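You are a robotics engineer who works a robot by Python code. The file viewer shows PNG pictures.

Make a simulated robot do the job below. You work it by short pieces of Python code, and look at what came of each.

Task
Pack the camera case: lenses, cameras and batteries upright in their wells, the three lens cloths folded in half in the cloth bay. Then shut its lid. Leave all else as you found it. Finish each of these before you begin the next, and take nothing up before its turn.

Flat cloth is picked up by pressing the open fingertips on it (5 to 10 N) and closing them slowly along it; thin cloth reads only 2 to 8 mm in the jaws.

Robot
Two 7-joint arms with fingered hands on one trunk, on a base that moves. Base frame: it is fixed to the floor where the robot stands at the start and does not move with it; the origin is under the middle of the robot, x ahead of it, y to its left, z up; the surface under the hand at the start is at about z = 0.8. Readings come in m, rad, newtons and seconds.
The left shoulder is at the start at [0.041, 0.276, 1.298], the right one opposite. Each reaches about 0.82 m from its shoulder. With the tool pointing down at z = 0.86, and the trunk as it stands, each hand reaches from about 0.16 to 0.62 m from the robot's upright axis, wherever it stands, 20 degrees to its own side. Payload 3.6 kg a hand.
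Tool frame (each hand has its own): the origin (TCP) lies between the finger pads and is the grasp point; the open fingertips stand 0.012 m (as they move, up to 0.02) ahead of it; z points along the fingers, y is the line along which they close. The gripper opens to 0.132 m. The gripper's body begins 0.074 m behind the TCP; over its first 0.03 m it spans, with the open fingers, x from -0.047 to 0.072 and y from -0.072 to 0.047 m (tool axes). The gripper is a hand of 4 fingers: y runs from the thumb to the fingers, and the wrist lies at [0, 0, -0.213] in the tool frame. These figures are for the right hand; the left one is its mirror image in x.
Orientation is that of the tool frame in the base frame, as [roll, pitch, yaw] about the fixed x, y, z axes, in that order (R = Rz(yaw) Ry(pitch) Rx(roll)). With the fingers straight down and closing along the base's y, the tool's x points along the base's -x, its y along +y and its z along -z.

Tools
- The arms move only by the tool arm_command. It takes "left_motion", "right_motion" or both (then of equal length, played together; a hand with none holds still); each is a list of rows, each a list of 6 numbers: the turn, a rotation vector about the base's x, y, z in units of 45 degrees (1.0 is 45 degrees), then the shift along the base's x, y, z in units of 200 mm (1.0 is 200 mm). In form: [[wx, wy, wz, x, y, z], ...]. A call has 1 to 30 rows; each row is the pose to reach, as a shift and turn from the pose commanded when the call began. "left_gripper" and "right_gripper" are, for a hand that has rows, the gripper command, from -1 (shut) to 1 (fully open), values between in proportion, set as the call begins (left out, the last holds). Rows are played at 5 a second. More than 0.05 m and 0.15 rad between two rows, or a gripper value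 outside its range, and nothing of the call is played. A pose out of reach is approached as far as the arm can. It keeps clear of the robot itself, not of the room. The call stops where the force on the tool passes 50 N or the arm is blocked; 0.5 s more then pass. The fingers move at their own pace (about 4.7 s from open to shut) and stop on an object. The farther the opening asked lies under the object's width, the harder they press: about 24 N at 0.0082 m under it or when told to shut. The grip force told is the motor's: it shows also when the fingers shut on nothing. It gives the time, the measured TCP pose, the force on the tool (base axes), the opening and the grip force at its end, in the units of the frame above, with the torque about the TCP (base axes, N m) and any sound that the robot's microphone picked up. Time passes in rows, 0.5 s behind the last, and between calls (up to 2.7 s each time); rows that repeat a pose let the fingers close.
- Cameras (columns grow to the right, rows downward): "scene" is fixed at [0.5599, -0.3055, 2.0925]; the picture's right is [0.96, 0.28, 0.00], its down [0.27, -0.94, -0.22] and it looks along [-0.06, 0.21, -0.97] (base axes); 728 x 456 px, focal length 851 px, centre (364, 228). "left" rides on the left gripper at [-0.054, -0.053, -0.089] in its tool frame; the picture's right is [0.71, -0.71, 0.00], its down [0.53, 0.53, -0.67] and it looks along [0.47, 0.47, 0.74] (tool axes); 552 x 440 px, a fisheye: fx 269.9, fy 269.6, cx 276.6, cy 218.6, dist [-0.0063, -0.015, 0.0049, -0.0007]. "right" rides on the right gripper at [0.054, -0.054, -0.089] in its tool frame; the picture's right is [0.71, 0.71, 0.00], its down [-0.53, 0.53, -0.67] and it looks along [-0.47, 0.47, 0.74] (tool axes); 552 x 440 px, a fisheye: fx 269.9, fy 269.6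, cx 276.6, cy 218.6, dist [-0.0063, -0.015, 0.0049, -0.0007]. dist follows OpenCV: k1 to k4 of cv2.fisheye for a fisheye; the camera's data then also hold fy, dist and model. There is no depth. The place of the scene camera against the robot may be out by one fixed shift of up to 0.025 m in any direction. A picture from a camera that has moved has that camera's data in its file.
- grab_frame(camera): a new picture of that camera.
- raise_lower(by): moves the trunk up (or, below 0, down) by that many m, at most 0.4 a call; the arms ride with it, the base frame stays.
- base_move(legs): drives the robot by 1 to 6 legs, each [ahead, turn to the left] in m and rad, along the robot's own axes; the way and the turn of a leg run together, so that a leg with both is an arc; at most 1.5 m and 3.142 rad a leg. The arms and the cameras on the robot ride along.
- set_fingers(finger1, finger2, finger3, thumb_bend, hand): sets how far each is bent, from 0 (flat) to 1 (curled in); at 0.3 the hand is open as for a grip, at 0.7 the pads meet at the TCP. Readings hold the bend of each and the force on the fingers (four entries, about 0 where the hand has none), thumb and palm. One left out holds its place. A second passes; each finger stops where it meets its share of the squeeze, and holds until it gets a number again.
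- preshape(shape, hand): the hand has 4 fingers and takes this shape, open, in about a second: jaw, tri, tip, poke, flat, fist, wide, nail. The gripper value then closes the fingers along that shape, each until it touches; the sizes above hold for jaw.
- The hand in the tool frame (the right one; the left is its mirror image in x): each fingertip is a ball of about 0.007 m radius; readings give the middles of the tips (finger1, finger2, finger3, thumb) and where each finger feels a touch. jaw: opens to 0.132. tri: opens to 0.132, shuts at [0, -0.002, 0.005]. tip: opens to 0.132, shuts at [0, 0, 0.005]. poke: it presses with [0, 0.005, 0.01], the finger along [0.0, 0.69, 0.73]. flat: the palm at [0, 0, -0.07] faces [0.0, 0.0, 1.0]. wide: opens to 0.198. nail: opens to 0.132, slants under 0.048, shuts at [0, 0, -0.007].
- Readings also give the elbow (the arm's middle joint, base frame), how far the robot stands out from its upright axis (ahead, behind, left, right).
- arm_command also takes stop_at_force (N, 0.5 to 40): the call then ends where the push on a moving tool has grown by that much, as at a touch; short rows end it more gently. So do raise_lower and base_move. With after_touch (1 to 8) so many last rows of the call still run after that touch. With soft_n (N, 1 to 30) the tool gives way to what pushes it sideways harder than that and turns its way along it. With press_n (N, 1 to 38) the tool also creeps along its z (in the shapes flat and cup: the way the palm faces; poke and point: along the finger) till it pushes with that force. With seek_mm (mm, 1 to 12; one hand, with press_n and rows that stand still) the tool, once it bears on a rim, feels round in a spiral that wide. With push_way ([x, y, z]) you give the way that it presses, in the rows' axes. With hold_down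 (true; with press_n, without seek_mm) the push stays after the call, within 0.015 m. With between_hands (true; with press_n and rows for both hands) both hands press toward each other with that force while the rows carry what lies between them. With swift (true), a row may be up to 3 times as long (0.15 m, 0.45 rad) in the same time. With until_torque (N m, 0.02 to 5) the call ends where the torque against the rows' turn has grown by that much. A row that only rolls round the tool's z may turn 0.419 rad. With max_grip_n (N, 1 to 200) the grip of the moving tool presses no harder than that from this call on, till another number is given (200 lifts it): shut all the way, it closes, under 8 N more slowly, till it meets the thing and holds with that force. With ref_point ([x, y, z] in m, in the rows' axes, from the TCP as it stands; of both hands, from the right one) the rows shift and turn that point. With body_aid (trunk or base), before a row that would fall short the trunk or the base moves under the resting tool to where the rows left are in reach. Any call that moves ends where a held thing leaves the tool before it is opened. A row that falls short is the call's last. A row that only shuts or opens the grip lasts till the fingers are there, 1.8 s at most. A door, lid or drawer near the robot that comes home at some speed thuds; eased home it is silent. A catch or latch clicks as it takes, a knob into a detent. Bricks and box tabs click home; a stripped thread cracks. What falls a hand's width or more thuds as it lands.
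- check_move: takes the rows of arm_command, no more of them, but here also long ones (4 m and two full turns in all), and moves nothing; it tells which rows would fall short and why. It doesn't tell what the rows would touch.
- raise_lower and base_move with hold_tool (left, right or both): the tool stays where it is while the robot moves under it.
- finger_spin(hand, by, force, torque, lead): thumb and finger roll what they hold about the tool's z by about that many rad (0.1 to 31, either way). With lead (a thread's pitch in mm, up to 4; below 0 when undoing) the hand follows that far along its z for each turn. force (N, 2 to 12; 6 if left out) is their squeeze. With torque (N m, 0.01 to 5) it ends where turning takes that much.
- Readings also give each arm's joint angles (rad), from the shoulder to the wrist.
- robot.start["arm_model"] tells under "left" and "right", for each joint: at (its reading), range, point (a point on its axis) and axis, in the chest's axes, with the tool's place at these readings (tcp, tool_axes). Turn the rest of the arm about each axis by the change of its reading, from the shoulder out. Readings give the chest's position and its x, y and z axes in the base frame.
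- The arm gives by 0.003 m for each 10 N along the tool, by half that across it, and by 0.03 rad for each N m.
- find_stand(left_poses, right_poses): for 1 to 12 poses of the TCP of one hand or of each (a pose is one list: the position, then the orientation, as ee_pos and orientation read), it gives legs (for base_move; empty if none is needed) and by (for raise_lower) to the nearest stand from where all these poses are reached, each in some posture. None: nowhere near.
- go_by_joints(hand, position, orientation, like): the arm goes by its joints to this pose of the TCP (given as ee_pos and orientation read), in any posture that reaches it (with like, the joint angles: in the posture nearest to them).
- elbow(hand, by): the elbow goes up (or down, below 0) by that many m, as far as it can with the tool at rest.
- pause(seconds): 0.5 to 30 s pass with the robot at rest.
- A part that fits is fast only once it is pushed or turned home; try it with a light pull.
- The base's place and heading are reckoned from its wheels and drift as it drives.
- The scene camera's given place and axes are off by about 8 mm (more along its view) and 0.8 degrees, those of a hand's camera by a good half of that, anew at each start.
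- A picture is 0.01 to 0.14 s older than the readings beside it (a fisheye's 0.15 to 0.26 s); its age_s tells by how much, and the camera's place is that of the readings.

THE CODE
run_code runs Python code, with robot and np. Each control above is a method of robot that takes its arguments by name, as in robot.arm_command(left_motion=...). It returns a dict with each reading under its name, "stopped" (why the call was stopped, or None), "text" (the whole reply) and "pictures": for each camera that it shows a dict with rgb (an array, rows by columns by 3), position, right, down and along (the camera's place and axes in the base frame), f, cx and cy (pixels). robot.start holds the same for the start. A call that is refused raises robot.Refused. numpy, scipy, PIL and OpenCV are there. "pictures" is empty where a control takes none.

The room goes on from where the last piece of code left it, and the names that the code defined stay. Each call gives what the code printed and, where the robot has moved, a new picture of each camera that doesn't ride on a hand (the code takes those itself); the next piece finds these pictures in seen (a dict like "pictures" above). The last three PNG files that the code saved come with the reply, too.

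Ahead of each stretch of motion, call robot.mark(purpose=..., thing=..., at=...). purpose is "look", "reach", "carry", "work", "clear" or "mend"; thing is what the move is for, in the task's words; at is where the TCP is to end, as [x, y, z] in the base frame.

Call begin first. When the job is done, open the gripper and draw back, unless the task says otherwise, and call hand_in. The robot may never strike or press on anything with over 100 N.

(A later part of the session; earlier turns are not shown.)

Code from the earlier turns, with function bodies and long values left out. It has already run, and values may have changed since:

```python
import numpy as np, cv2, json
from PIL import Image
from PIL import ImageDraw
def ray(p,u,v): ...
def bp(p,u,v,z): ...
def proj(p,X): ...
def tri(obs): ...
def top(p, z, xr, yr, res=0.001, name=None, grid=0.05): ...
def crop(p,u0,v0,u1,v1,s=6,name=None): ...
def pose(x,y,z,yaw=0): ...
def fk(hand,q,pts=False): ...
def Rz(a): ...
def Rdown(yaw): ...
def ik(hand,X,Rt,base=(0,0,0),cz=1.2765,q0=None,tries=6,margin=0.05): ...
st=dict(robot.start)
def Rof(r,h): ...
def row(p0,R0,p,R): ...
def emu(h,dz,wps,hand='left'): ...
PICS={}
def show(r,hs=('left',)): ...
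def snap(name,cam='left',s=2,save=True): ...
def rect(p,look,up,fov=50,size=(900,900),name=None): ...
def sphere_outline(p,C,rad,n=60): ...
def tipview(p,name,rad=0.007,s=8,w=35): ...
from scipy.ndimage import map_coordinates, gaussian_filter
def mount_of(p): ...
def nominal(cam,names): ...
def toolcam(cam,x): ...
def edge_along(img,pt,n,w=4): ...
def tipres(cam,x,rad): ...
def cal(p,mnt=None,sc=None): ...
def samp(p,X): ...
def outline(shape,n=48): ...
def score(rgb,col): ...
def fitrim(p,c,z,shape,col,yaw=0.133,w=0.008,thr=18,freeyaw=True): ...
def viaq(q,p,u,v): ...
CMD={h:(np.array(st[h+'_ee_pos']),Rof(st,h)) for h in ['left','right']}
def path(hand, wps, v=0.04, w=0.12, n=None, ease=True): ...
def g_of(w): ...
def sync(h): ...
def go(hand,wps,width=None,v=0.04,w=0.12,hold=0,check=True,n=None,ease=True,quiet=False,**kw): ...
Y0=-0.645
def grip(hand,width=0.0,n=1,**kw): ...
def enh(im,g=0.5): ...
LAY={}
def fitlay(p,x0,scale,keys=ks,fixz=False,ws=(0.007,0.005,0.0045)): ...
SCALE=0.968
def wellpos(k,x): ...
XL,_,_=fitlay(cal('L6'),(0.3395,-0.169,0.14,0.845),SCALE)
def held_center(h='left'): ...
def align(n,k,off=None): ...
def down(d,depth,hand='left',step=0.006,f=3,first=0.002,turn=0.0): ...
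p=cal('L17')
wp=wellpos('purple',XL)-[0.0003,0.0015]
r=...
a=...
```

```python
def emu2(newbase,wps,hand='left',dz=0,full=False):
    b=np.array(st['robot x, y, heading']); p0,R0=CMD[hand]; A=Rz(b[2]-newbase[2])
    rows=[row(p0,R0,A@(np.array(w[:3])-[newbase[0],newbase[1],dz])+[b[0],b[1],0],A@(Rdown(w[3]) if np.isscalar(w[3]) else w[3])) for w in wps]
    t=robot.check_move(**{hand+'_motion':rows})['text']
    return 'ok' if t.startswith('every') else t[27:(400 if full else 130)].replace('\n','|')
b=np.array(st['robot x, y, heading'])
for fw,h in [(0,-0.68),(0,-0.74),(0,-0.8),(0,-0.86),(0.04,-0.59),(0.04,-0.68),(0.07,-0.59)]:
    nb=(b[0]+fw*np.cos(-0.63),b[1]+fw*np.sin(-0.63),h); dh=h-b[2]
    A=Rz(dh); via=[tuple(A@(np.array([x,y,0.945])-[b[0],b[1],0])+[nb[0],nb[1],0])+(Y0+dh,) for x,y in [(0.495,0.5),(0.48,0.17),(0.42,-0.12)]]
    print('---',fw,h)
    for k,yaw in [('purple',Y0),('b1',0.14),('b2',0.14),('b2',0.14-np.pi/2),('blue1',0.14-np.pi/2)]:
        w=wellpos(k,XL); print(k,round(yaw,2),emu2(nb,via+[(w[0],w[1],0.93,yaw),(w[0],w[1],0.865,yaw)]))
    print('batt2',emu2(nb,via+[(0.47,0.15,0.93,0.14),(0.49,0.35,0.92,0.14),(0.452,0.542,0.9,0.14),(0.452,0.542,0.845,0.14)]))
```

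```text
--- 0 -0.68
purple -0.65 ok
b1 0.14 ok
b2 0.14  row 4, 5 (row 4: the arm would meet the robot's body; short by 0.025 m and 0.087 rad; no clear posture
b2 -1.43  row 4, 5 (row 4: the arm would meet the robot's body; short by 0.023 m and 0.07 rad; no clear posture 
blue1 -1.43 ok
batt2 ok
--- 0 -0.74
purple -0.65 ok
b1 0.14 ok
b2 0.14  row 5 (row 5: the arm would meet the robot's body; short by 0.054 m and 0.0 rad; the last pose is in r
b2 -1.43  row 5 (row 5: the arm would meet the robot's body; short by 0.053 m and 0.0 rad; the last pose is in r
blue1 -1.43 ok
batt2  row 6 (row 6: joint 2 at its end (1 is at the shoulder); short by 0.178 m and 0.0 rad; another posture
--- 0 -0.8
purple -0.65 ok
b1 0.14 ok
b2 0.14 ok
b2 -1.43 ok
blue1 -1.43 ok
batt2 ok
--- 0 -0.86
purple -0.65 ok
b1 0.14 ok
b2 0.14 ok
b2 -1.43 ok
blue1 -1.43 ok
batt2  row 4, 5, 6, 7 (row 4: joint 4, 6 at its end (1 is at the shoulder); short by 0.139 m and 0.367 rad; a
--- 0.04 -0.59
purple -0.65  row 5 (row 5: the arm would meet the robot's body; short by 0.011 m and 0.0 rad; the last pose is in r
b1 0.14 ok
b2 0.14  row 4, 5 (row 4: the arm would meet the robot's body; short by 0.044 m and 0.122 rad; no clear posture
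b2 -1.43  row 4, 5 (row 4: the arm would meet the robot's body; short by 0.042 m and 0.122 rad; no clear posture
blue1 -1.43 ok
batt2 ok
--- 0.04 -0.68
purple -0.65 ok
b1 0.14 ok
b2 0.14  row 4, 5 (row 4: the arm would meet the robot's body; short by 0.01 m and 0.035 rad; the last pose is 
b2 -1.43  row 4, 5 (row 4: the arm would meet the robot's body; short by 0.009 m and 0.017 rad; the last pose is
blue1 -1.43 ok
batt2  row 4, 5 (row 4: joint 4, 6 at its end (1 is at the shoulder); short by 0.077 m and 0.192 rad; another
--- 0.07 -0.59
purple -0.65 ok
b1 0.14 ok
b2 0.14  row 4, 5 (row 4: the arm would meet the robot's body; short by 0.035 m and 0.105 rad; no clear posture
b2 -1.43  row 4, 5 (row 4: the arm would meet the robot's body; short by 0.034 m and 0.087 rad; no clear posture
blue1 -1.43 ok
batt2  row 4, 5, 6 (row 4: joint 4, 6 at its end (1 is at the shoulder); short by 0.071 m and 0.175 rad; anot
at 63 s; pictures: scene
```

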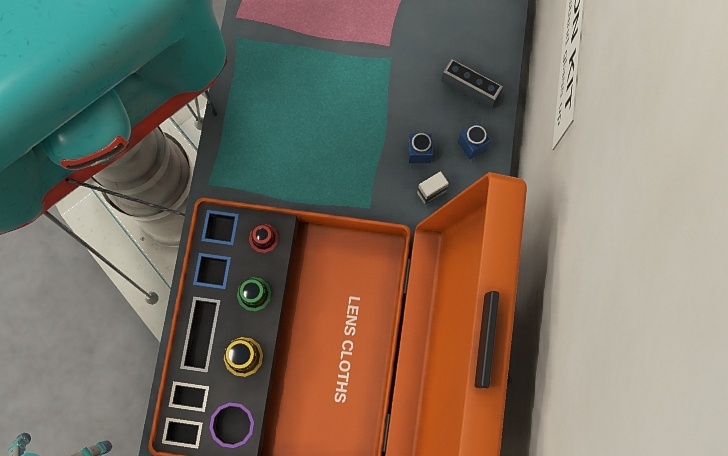

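```python
b=np.array(st['robot x, y, heading']); dh=-0.11
wp=wellpos('purple',XL)-[0.0003,0.002]
pre=Rz(-dh)@(np.r_[wp-b[:2]-[0.003,0.004],0.915])+[b[0],b[1],0]; print(pre)
robot.mark(purpose='carry',thing='purple lens',at=[wp[0],wp[1],0.872])
r=go('left',[((0.474,0.62,0.895),Rdown(Y0)),((0.495,0.5,0.935),Rdown(Y0)),((0.48,0.17,0.945),Rdown(Y0+0.03)),((0.44,-0.12,0.945),Rdown(Y0+0.08)),(pre,Rdown(Y0-dh))],v=0.046)
if r:
    r=robot.base_move(legs=[[0,dh]]); show(r); sync('left'); sync('right')
    r=robot.pause(seconds=0.5); show(r); sync('left')
    snap('L19'); t,x=align('L19','purple'); print(t)
```

```text
[ 0.40252721 -0.31729974  0.915     ]
stopped: None t 69.6 base [0.0144, 0.0213, -0.59] chest [0.0224, 0.0169, 1.1261]
left p [0.4022, -0.3172, 0.9143] o [3.138, 0.005, 2.608] F [-0.3, 0.2, -1.8] T [-0.04, -0.04, 0.0] w 0.0429 gf 13.1 ff [11.1, 12.4, 12.7, 0.1, 10.4, 0.0]
   q [1.613, 0.038, -1.176, 0.801, -1.703, 1.593, -0.461] elbow [0.3922, -0.0269, 1.1259]
  >> left_touch: [[-0.0217, 0.0012, 0.0042], [0.001, 0.0257, 0.0048], [0.0261, 0.0008, 0.0047], [0.0005, -0.0213, 0.0053]]
stopped: None t 71.2 base [0.0214, 0.0249, -0.696] chest [0.0253, 0.0205, 1.126]
left p [0.3666, -0.3533, 0.9148] o [3.138, 0.005, 2.499] F [-0.3, 0.1, -1.7] T [-0.03, -0.03, 0.01] w 0.0432 gf 13.1 ff [10.5, 12.3, 12.5, 0.0, 10.2, 0.0]
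   q [1.613, 0.038, -1.176, 0.801, -1.702, 1.595, -0.461] elbow [0.3879, -0.0639, 1.1261]
  >> left_touch: [[-0.0223, 0.0008, 0.0054], [0.0002, 0.0263, 0.0052], [0.026, 0.0017, 0.0046], [0.0012, -0.0225, 0.0046]]
stopped: None t 71.7 base [0.0216, 0.0247, -0.696] chest [0.0258, 0.02, 1.126]
left p [0.367, -0.3538, 0.9145] o [3.138, 0.005, 2.498] F [-0.3, 0.1, -1.9] T [-0.02, -0.04, 0.0] w 0.0429 gf 13.0 ff [10.0, 12.3, 12.3, 0.0, 10.1, 0.1]
   q [1.613, 0.038, -1.176, 0.801, -1.702, 1.595, -0.461] elbow [0.389, -0.0639, 1.1261]
  >> left_touch: [[-0.0215, 0.0003, 0.0048], [0.002, 0.0255, 0.0054], [0.0256, 0.0001, 0.0053], [0.0017, -0.0224, 0.0048]]
fit [ 0.3412 -0.1709  0.1443  0.845 ] {'red': 4, 'green': 15, 'purple': 27, 'blue1': 6, 'blue2': 8, 'bar': 33, 'b1': 9, 'b2': 36} 0.1 well [ 0.3679 -0.3534] tcp [ 0.367  -0.3538  0.9145] offset [ 0.      0.0022 -0.    ]
[ 0.36784594 -0.35555925]
at 72 s; pictures: scene, L19.png
```

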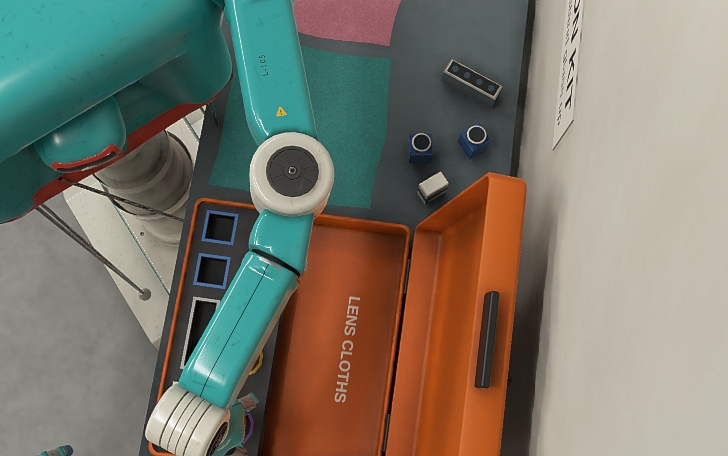

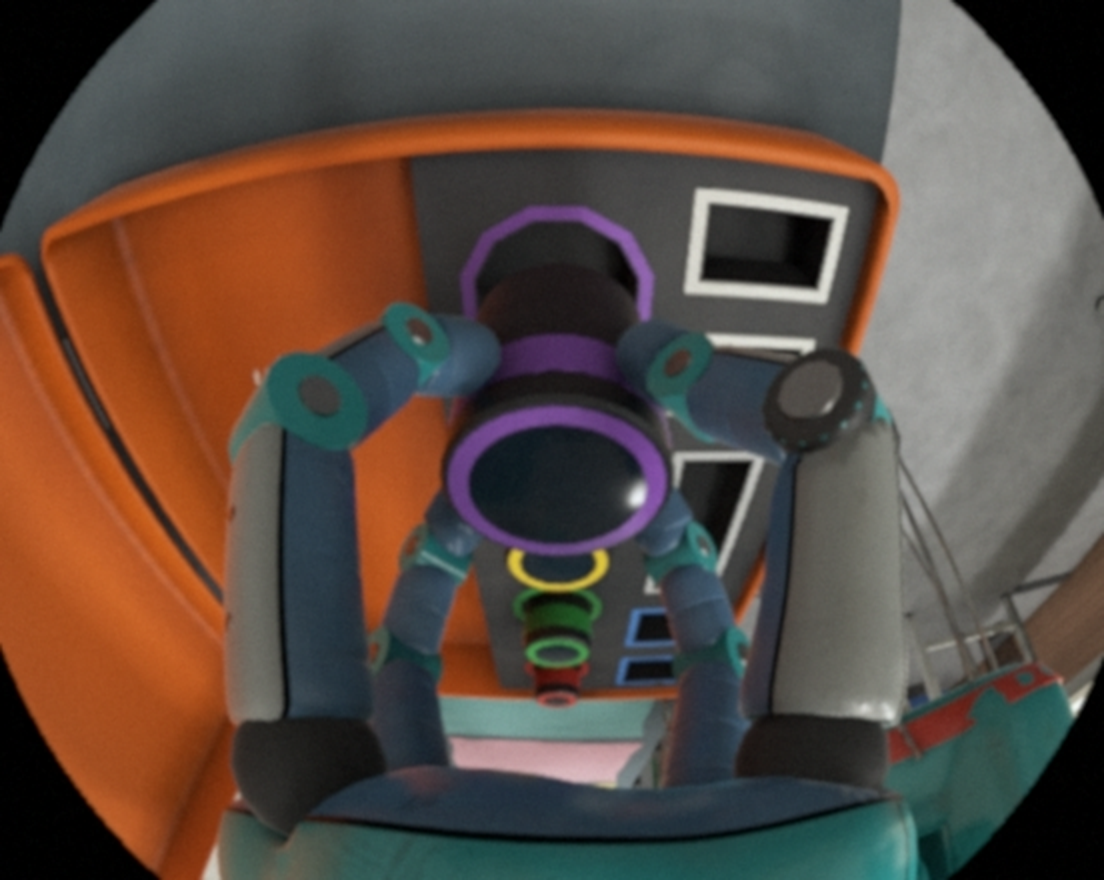

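```python
XL2=x.copy()
p=cal('L19'); zb=p['tp'][2]-PICS['L18']['tp'][2]+0.8005
def footfit(p,c0,z,r0,a0=-70,a1=70,w=0.004):
    d=p['position'][:2]-np.array(c0[:2]); ac=np.arctan2(d[1],d[0]); pts=[]; s=np.arange(-w,w,0.0002)
    for a in ac+np.radians(np.linspace(a0,a1,25)):
        n=np.array([np.cos(a),np.sin(a)]); t_=np.array([-n[1],n[0]])
        prof=np.mean([samp(p,np.c_[np.array(c0[:2])+t_*e+(r0+s)[:,None]*n,np.full(len(s),z)]) for e in (-0.0006,0,0.0006)],0)
        g=np.linalg.norm(np.gradient(gaussian_filter(prof,(2,0)),axis=0),axis=1); pts.append(np.array(c0[:2])+n*(r0+s[np.argmax(g)]))
    return np.array(pts)
im=enh(top(p,zb,(0.335,0.40),(-0.39,-0.32),0.0001,grid=0.005)); d=ImageDraw.Draw(im)
c=np.array([0.367,-0.3516]); rr=0.0235
t_=np.linspace(0,2*np.pi,100); d.line([((-0.32-(c[1]+rr*np.sin(a)))/0.0001,(0.40-(c[0]+rr*np.cos(a)))/0.0001) for a in t_],fill='red'); im.save('c1.png')
print(fitrim(p,c,p['tp'][2]+0.0095,('c',0.0197),'purple',w=0.005))
```

```text
{'c': array([ 0.36694889, -0.35080058]), 'shape': ['c', np.float64(0.019632481663663447)], 'yaw': 0.133, 'frac': 1.0, 'rms': np.float64(0.00018310606321727128), 'uv': array([278.14200335, 245.19621507])}
at 72 s; pictures: c1.png
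```

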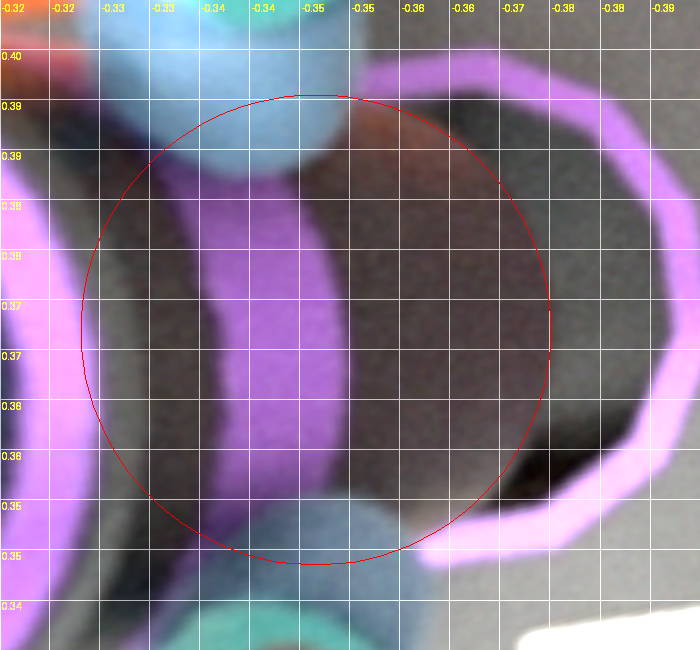

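```python
robot.mark(purpose='carry',thing='purple lens',at=[0.3677,-0.3558,0.872])
r=down((0.0006,-0.0022),0.052,first=0.004)
snap('L20');
```

```text
stopped: stopped in row 9 (left hand): the force on the tool changed by as much as was asked; the commanded pose now lies on the row's line, as far along as the tool got t 74.3 base [0.0214, 0.0249, -0.696] chest [0.0254, 0.0205, 1.126]
left p [0.3677, -0.3554, 0.8711] o [3.138, 0.004, 2.499] F [-0.1, 0.0, -0.5] T [-0.01, -0.06, -0.01] w 0.0432 gf 13.1 ff [9.1, 12.5, 12.4, 0.1, 10.0, 0.0]
   q [1.555, -0.005, -1.218, 0.738, -1.73, 1.524, -0.492] elbow [0.3802, -0.066, 1.1041]
  >> left_touch: [[-0.0225, 0.0019, 0.0044], [0.0002, 0.0264, 0.0052], [0.0255, 0.0009, 0.0051], [0.0006, -0.0223, 0.0048]]
at 74 s; pictures: scene, L20.png
```

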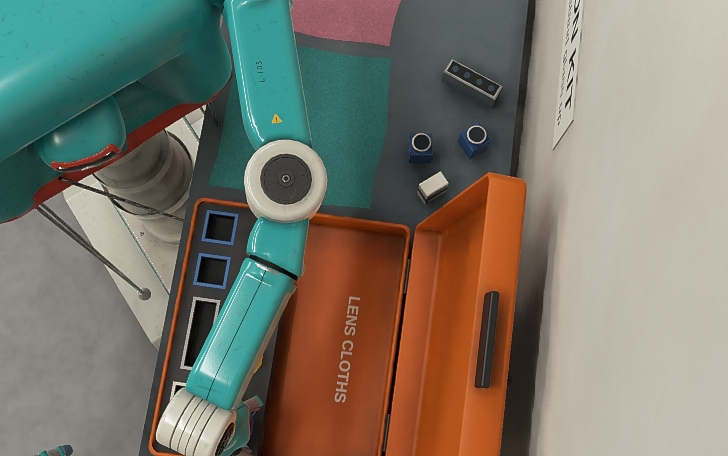

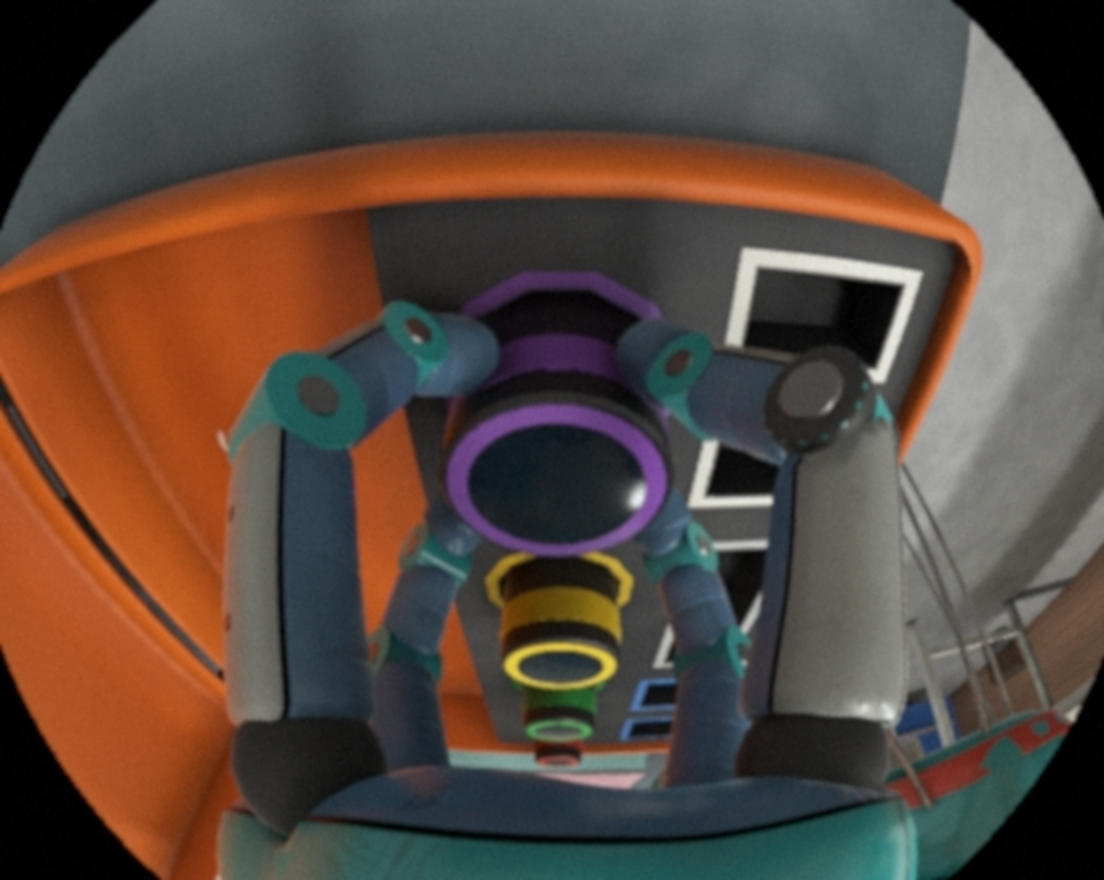

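```python
robot.mark(purpose='clear',thing='purple lens',at=[0.368,-0.352,0.92])
r=grip('left',0.06)
S3=cal('S3')
for nm,a,b_ in [('cube1',(420.9,141.5),(145.3,65)),('cube2',(476,134),(99,58.3)),('batt corner',(440,170.5),(137,17.5)),('bar corner',(502.3,86),(82,86.5))]:
    print(nm,tri([(S3,*a),(cal('L0'),*b_)]))
print('cube1',tri([(S3,420.9,141.5),(cal('L15'),105,302.5)]),tri([(S3,420.9,141.5),(cal('L1'),151,213)]))
a=np.array(enh(top(S3,0.84,(0.47,0.63),(0.02,0.30),0.00025,grid=0.01))); b_=np.array(enh(top(cal('L0'),0.84,(0.47,0.63),(0.02,0.30),0.00025,grid=0.01)))
Image.fromarray(np.vstack([a,b_])).save('c1.png')
rect(cal('L15'),(0.53,0.11,0.83),(0,0,1),35,(900,700),'c2.png');
```

```text
stopped: None t 75.5 base [0.0214, 0.0249, -0.696] chest [0.0254, 0.0204, 1.126]
left p [0.3675, -0.3555, 0.8713] o [3.138, 0.005, 2.498] F [-0.3, 0.2, 0.3] T [-0.03, -0.04, 0.0] w 0.0594 gf 0.0 ff [0.0, 0.0, 0.1, 0.0, 0.0, 0.0]
   q [1.555, -0.003, -1.218, 0.742, -1.73, 1.524, -0.49] elbow [0.3811, -0.0661, 1.104]
   tips [[-0.0362, -0.0002, 0.0046], [-0.0002, 0.0375, 0.0049], [0.0372, 0.0002, 0.0049], [-0.0001, -0.0362, 0.0049]]
cube1 (array([0.50908613, 0.11930133, 0.83767673]), [0.0008132027751186622, 0.00081320277511861])
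cube2 (array([0.58532392, 0.15263732, 0.84020462]), [0.0007660907893301119, 0.0007660907893301101])
batt corner (array([0.54796065, 0.06207009, 0.88151122]), [0.007687672583158263, 0.007687672583158266])
bar corner (array([0.60953012, 0.24761472, 0.80100352]), [0.008999292132368625, 0.008999292132368792])
cube1 (array([0.50995488, 0.11763975, 0.84267275]), [0.0011239986149517692, 0.0011239986149517963]) (array([0.50889765, 0.11835511, 0.84328847]), [0.0002600956591243735, 0.0002600956591244174])
at 76 s; pictures: scene, c1.png, c2.png
```

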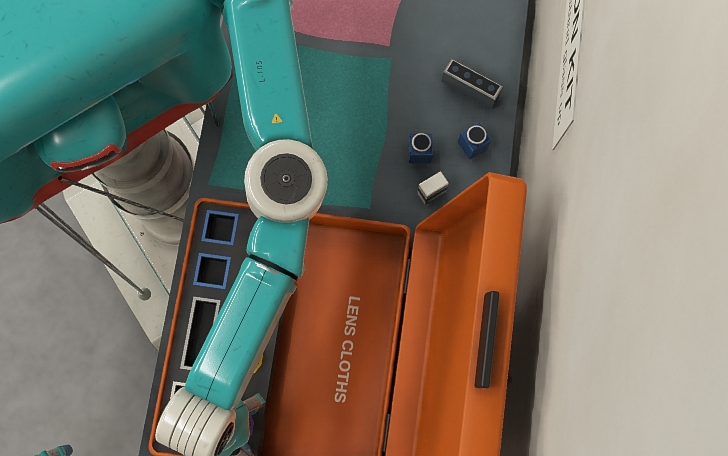

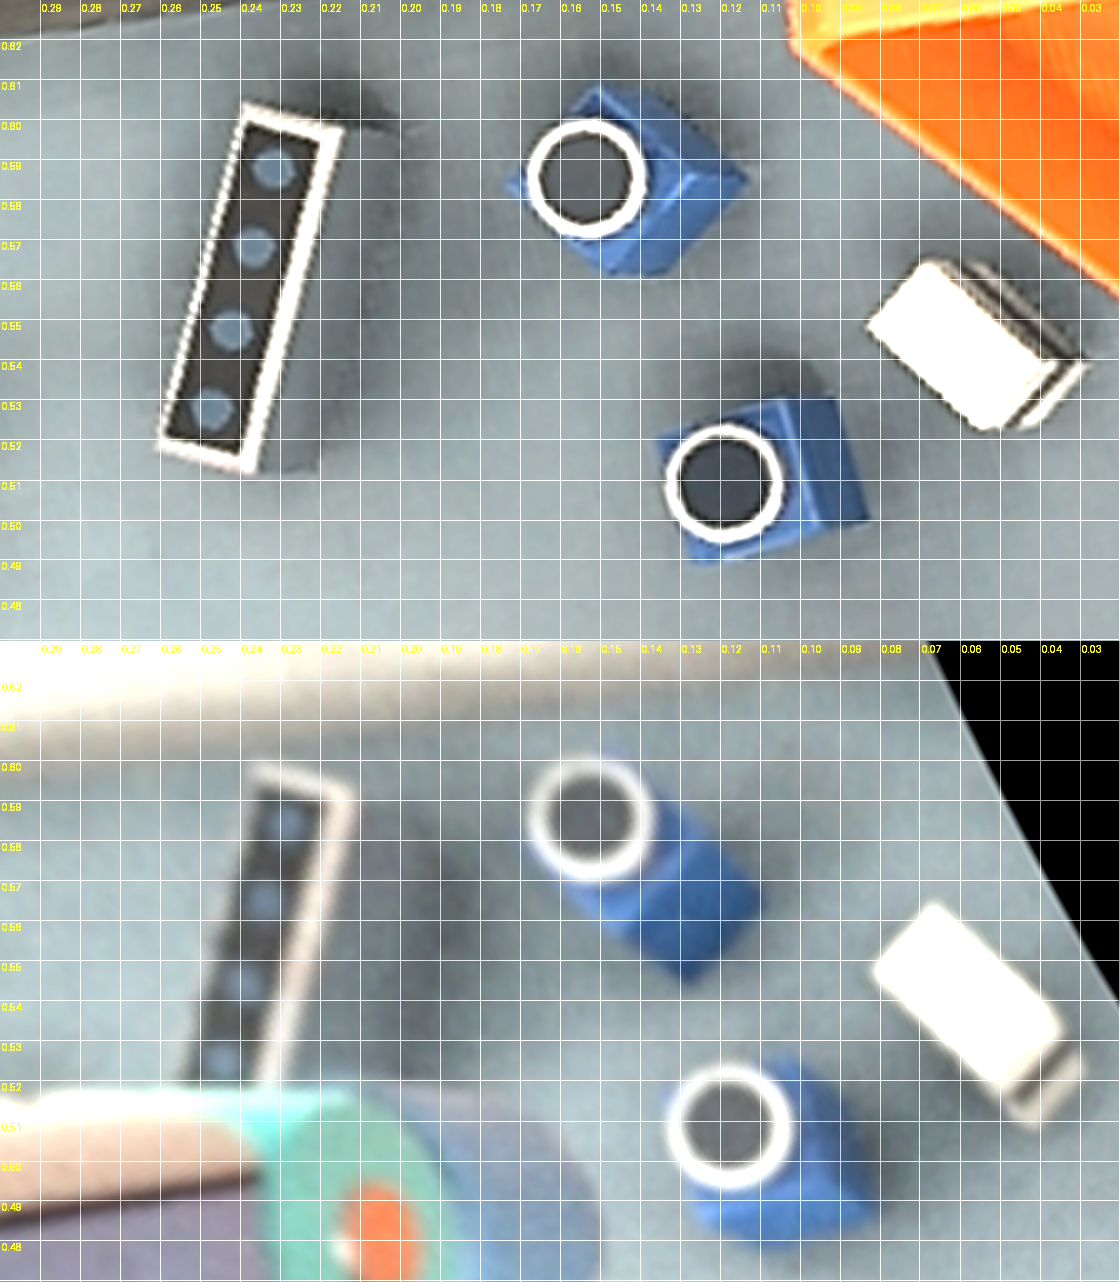

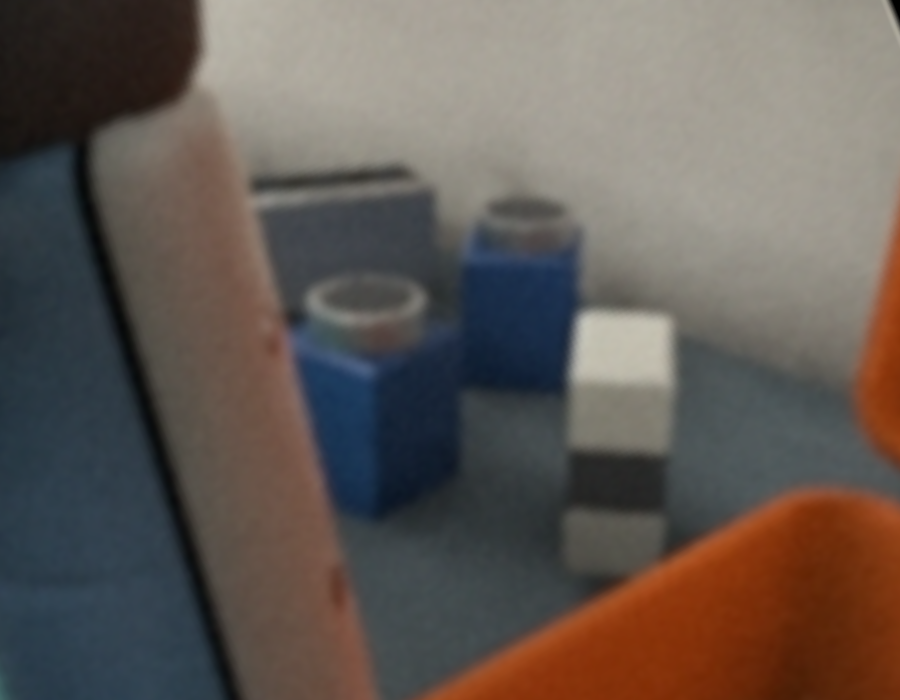

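```python
YB=-0.252-np.pi/4
robot.mark(purpose='reach',thing='long camera',at=[0.558,0.2365,0.875])
r=go('left',[((0.369,-0.35,0.91),Rdown(Y0)),((0.42,-0.12,0.935),Rdown(Y0-0.1)),((0.47,0.06,0.93),Rdown(Y0-0.25)),((0.55,0.225,0.905),Rdown(YB)),((0.558,0.2365,0.875),Rdown(YB))],width=0.075,hold=2)
snap('L21');
a=enh(top(cal('L21'),0.838,(0.49,0.63),(0.09,0.29),0.0002,grid=0.01)); a.save('c1.png')
```

```text
stopped: None t 80.1 base [0.0213, 0.0249, -0.696] chest [0.0251, 0.0207, 1.126]
left p [0.5576, 0.2367, 0.875] o [3.141, 0.003, 2.107] F [-0.1, 0.1, 0.2] T [-0.02, 0.0, 0.0] w 0.0742 gf 0.2 ff [0.0, 0.0, 0.2, 0.1, 0.0, 0.1]
   q [0.668, 2.019, -1.107, 2.18, -1.438, 0.979, -1.52] elbow [0.418, 0.4389, 1.2459]
at 80 s; pictures: scene, L21.png, c1.png
```

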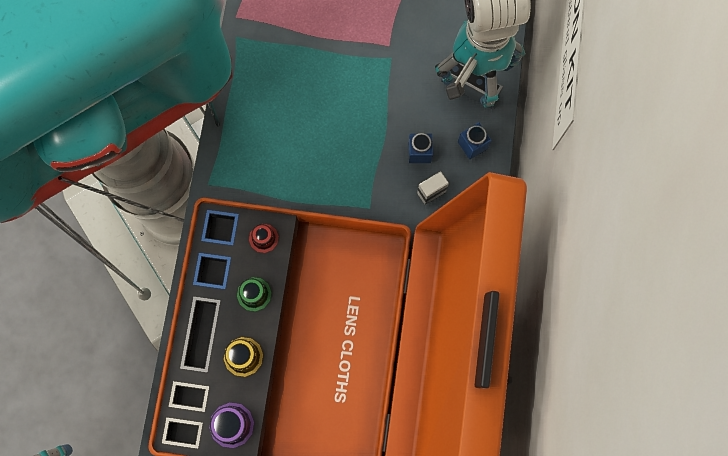

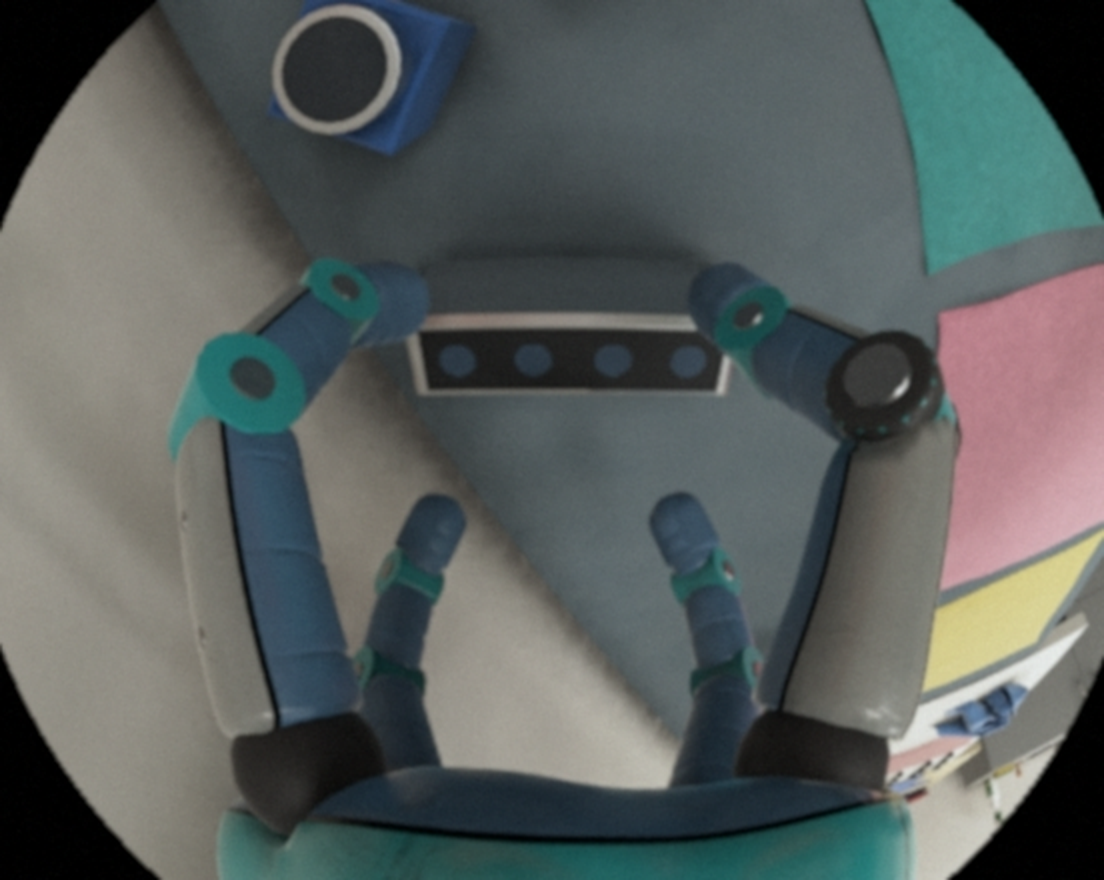

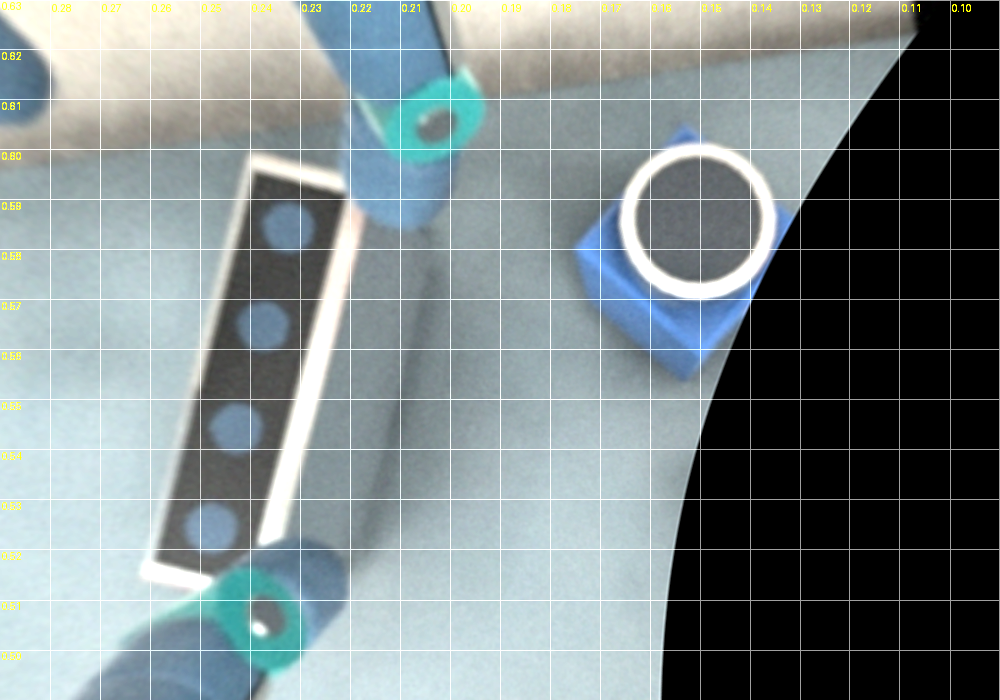

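```python
robot.mark(purpose='reach',thing='long camera',at=[0.554,0.2375,0.836])
r=go('left',[((0.5542,0.2375,0.86),Rdown(YB)),((0.554,0.2375,0.836),Rdown(YB))],width=0.066,v=0.02)
r=grip('left',0.0,max_grip_n=12)
snap('L22');
```

```text
stopped: None t 81.3 base [0.0214, 0.0249, -0.696] chest [0.0251, 0.0207, 1.126]
left p [0.5533, 0.2375, 0.8362] o [-3.14, 0.003, 2.107] F [0.0, 0.0, 0.3] T [0.0, 0.0, 0.0] w 0.066 gf 0.1 ff [0.0, 0.0, 0.0, 0.0, 0.0, 0.0]
   q [0.609, 1.944, -1.143, 2.166, -1.552, 0.913, -1.456] elbow [0.432, 0.4361, 1.2258]
stopped: None t 83.2 base [0.0214, 0.0249, -0.696] chest [0.0253, 0.0207, 1.126]
left p [0.5534, 0.2377, 0.8358] o [-3.14, 0.003, 2.107] F [-0.3, -0.1, 0.2] T [0.01, -0.03, 0.01] w 0.0373 gf 12.1 ff [10.3, 10.7, 11.4, 0.1, 11.9, 0.0]
   q [0.609, 1.944, -1.143, 2.166, -1.553, 0.911, -1.456] elbow [0.4321, 0.436, 1.225]
  >> left_touch: [[-0.0195, 0.0024, 0.0033], [-0.0027, 0.0222, 0.0048], [0.0212, -0.0038, 0.0053], [0.0028, -0.0195, 0.0041]]
   tips [[-0.0229, 0.0008, 0.0044], [0.0002, 0.0249, 0.0041], [0.0251, -0.0005, 0.0053], [0.0002, -0.023, 0.0043]]
at 83 s; pictures: scene, L22.png
```

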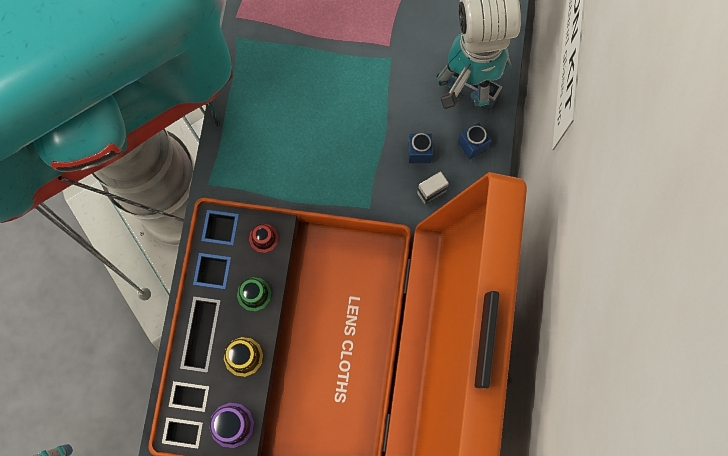

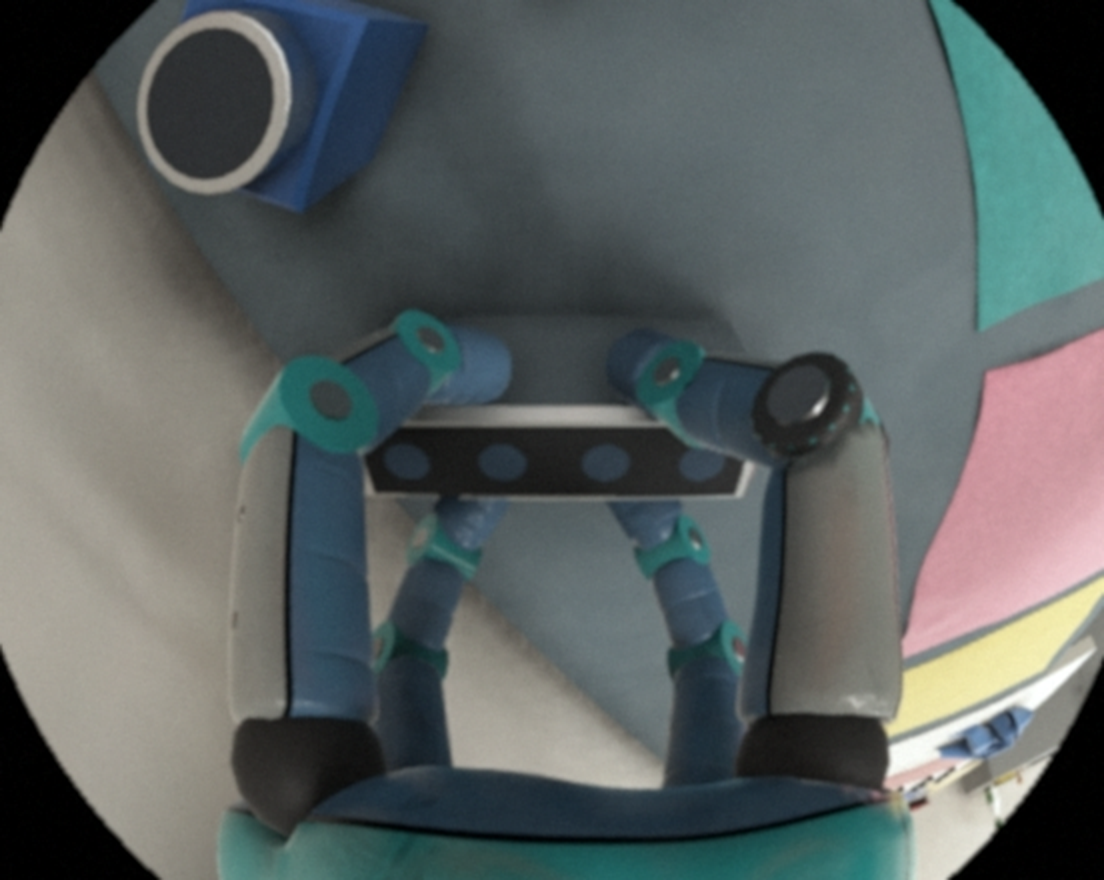

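```python
XL=XL2.copy(); YW=0.1437
YP=YW-np.pi/4-np.pi/2
wp=wellpos('bar',XL)-(Rdown(YP)@held_center())[:2]; print(wp)
robot.mark(purpose='carry',thing='long camera',at=[wp[0],wp[1],0.862])
r=go('left',[((0.55,0.235,0.885),Rdown(YB)),((0.49,0.12,0.935),Rdown(YB-0.3)),((0.41,-0.06,0.945),Rdown(YB-0.75)),((wp[0]+0.008,wp[1]+0.015,0.935),Rdown(YP)),((wp[0],wp[1],0.892),Rdown(YP))],hold=2)
if r:
    snap('L23'); t,x=align('L23','bar'); print(t)
```

```text
[ 0.28445483 -0.2467991 ]
stopped: None t 87.9 base [0.0213, 0.0249, -0.696] chest [0.0254, 0.0204, 1.1264]
left p [0.2844, -0.247, 0.8918] o [-3.141, 0.003, 0.932] F [-0.2, 0.0, -1.0] T [-0.01, 0.0, 0.0] w 0.0366 gf 11.9 ff [10.2, 10.7, 11.4, 0.0, 11.8, 0.1]
   q [1.454, 0.271, -1.227, 1.613, -1.726, 1.618, -1.485] elbow [0.453, -0.01, 1.0959]
  >> left_touch: [[-0.0199, 0.003, 0.0043], [-0.0032, 0.0223, 0.0049], [0.0218, -0.0031, 0.0044], [0.0028, -0.0197, 0.005]]
fit [ 0.3411 -0.1703  0.139   0.8445] {'red': 11, 'yellow': 3, 'purple': 9, 'blue1': 31, 'blue2': 28, 'bar': 30, 'b1': 25, 'b2': 36} 0.2 well [ 0.2854 -0.2455] tcp [ 0.2844 -0.247   0.8918] offset [ 0.0016  0.0002 -0.    ]
[ 0.28379443 -0.24573965]
at 88 s; pictures: scene, L23.png
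```

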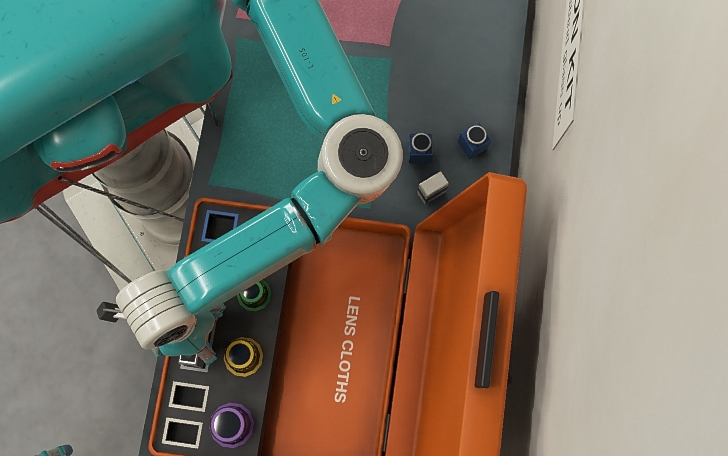

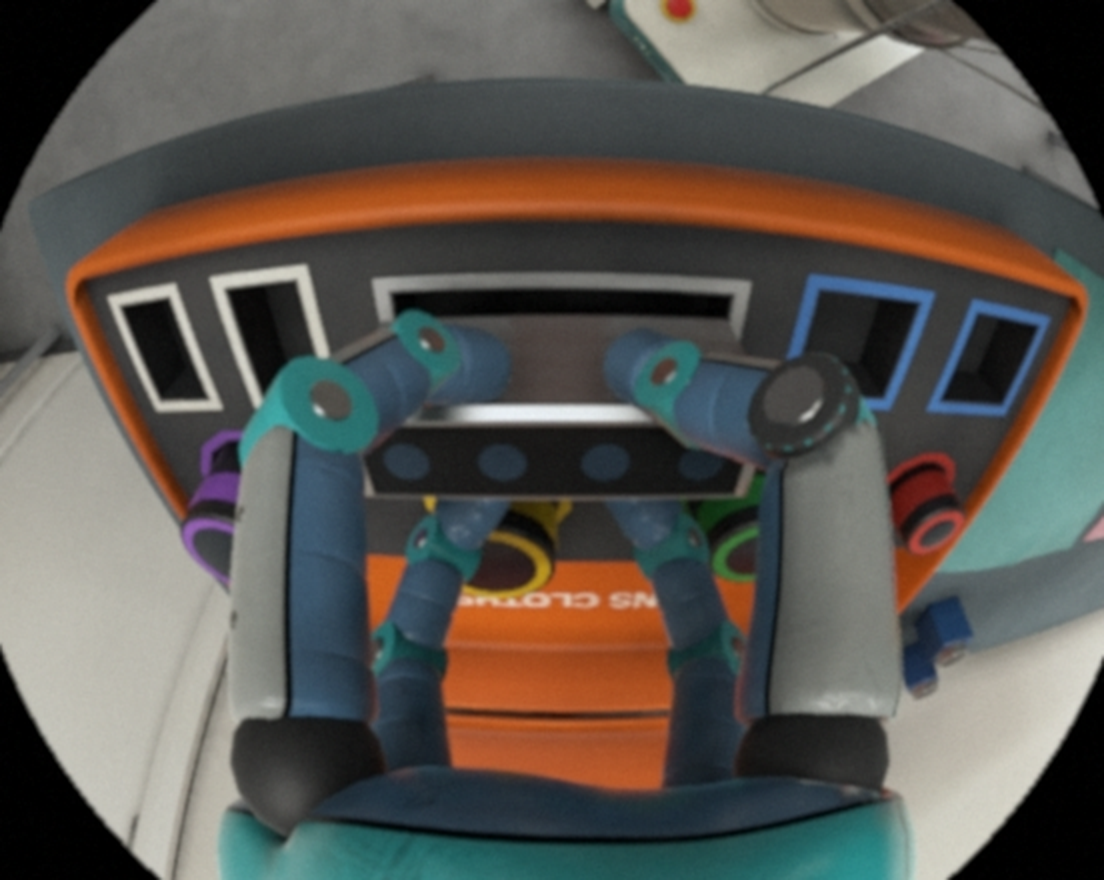

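```python
def overlay(n,k,x,zs,name='c1.png',half=0.04,res=0.00012,halfy=None):
    p=cal(n); w=wellpos(k,x); sh=LAY[k]['shape']; tiles=[]; hy=halfy or half
    for z in zs:
        im=top(p,z,(w[0]-half,w[0]+half),(w[1]-hy,w[1]+hy),res,grid=None); im=Image.fromarray((255*(np.array(im)/255.)**0.65).astype(np.uint8)); d=ImageDraw.Draw(im)
        a,b=sh[1]*SCALE-0.0025,sh[2]*SCALE-0.0025
        C=np.array([[a,b],[-a,b],[-a,-b],[a,-b],[a,b]])@Rz(x[2])[:2,:2].T
        d.line([((hy-c[1])/res,(half-c[0])/res) for c in C],fill='red')
        cx,cy=hy/res,half/res; d.line([(cx-10,cy),(cx+10,cy)],fill='red'); d.line([(cx,cy-10),(cx,cy+10)],fill='red')
        d.text((3,3),f'z={z:.4f}  1mm={0.001/res:.1f}px',fill='yellow'); tiles.append(np.array(im))
    Image.fromarray(np.vstack(tiles) if halfy else np.hstack(tiles)).save(name)
zb=st['left_ee_pos'][2]-PICS['L22']['tp'][2]+0.8005
overlay('L23','bar',x,[zb,zb+0.038],half=0.028,halfy=0.06,res=0.0001)
```

```text
at 88 s; pictures: c1.png
```

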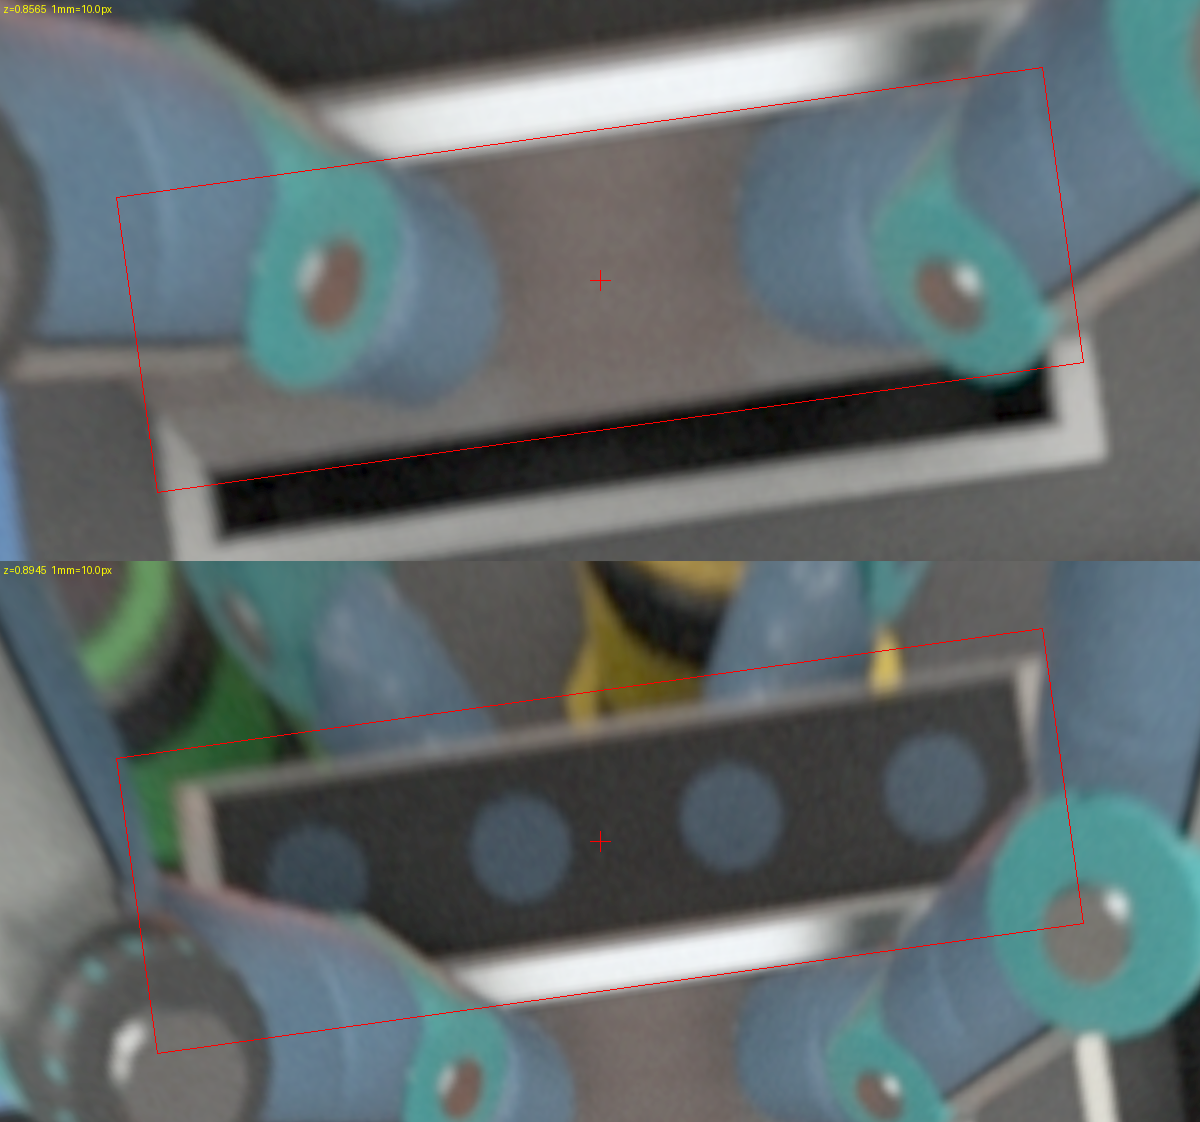

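```python
robot.mark(purpose='carry',thing='long camera',at=[0.2845,-0.2448,0.861])
r=down((0.0001,0.0022),0.038)
snap('L24');
```

```text
stopped: stopped in row 7 (left hand): the force on the tool changed by as much as was asked; the commanded pose now lies on the row's line, as far along as the tool got t 90.1 base [0.0213, 0.0249, -0.696] chest [0.0253, 0.0205, 1.1263]
left p [0.2844, -0.2443, 0.8616] o [-3.141, 0.003, 0.932] F [-0.2, 0.1, -0.6] T [0.0, -0.01, -0.01] w 0.0366 gf 12.5 ff [11.0, 11.2, 12.1, 0.1, 12.2, 0.1]
   q [1.41, 0.264, -1.274, 1.606, -1.772, 1.573, -1.491] elbow [0.4522, -0.007, 1.0799]
  >> left_touch: [[-0.0196, 0.0038, 0.005], [-0.0032, 0.0218, 0.0053], [0.0225, -0.0034, 0.0058], [0.0027, -0.02, 0.0054]]
at 90 s; pictures: scene, L24.png
```

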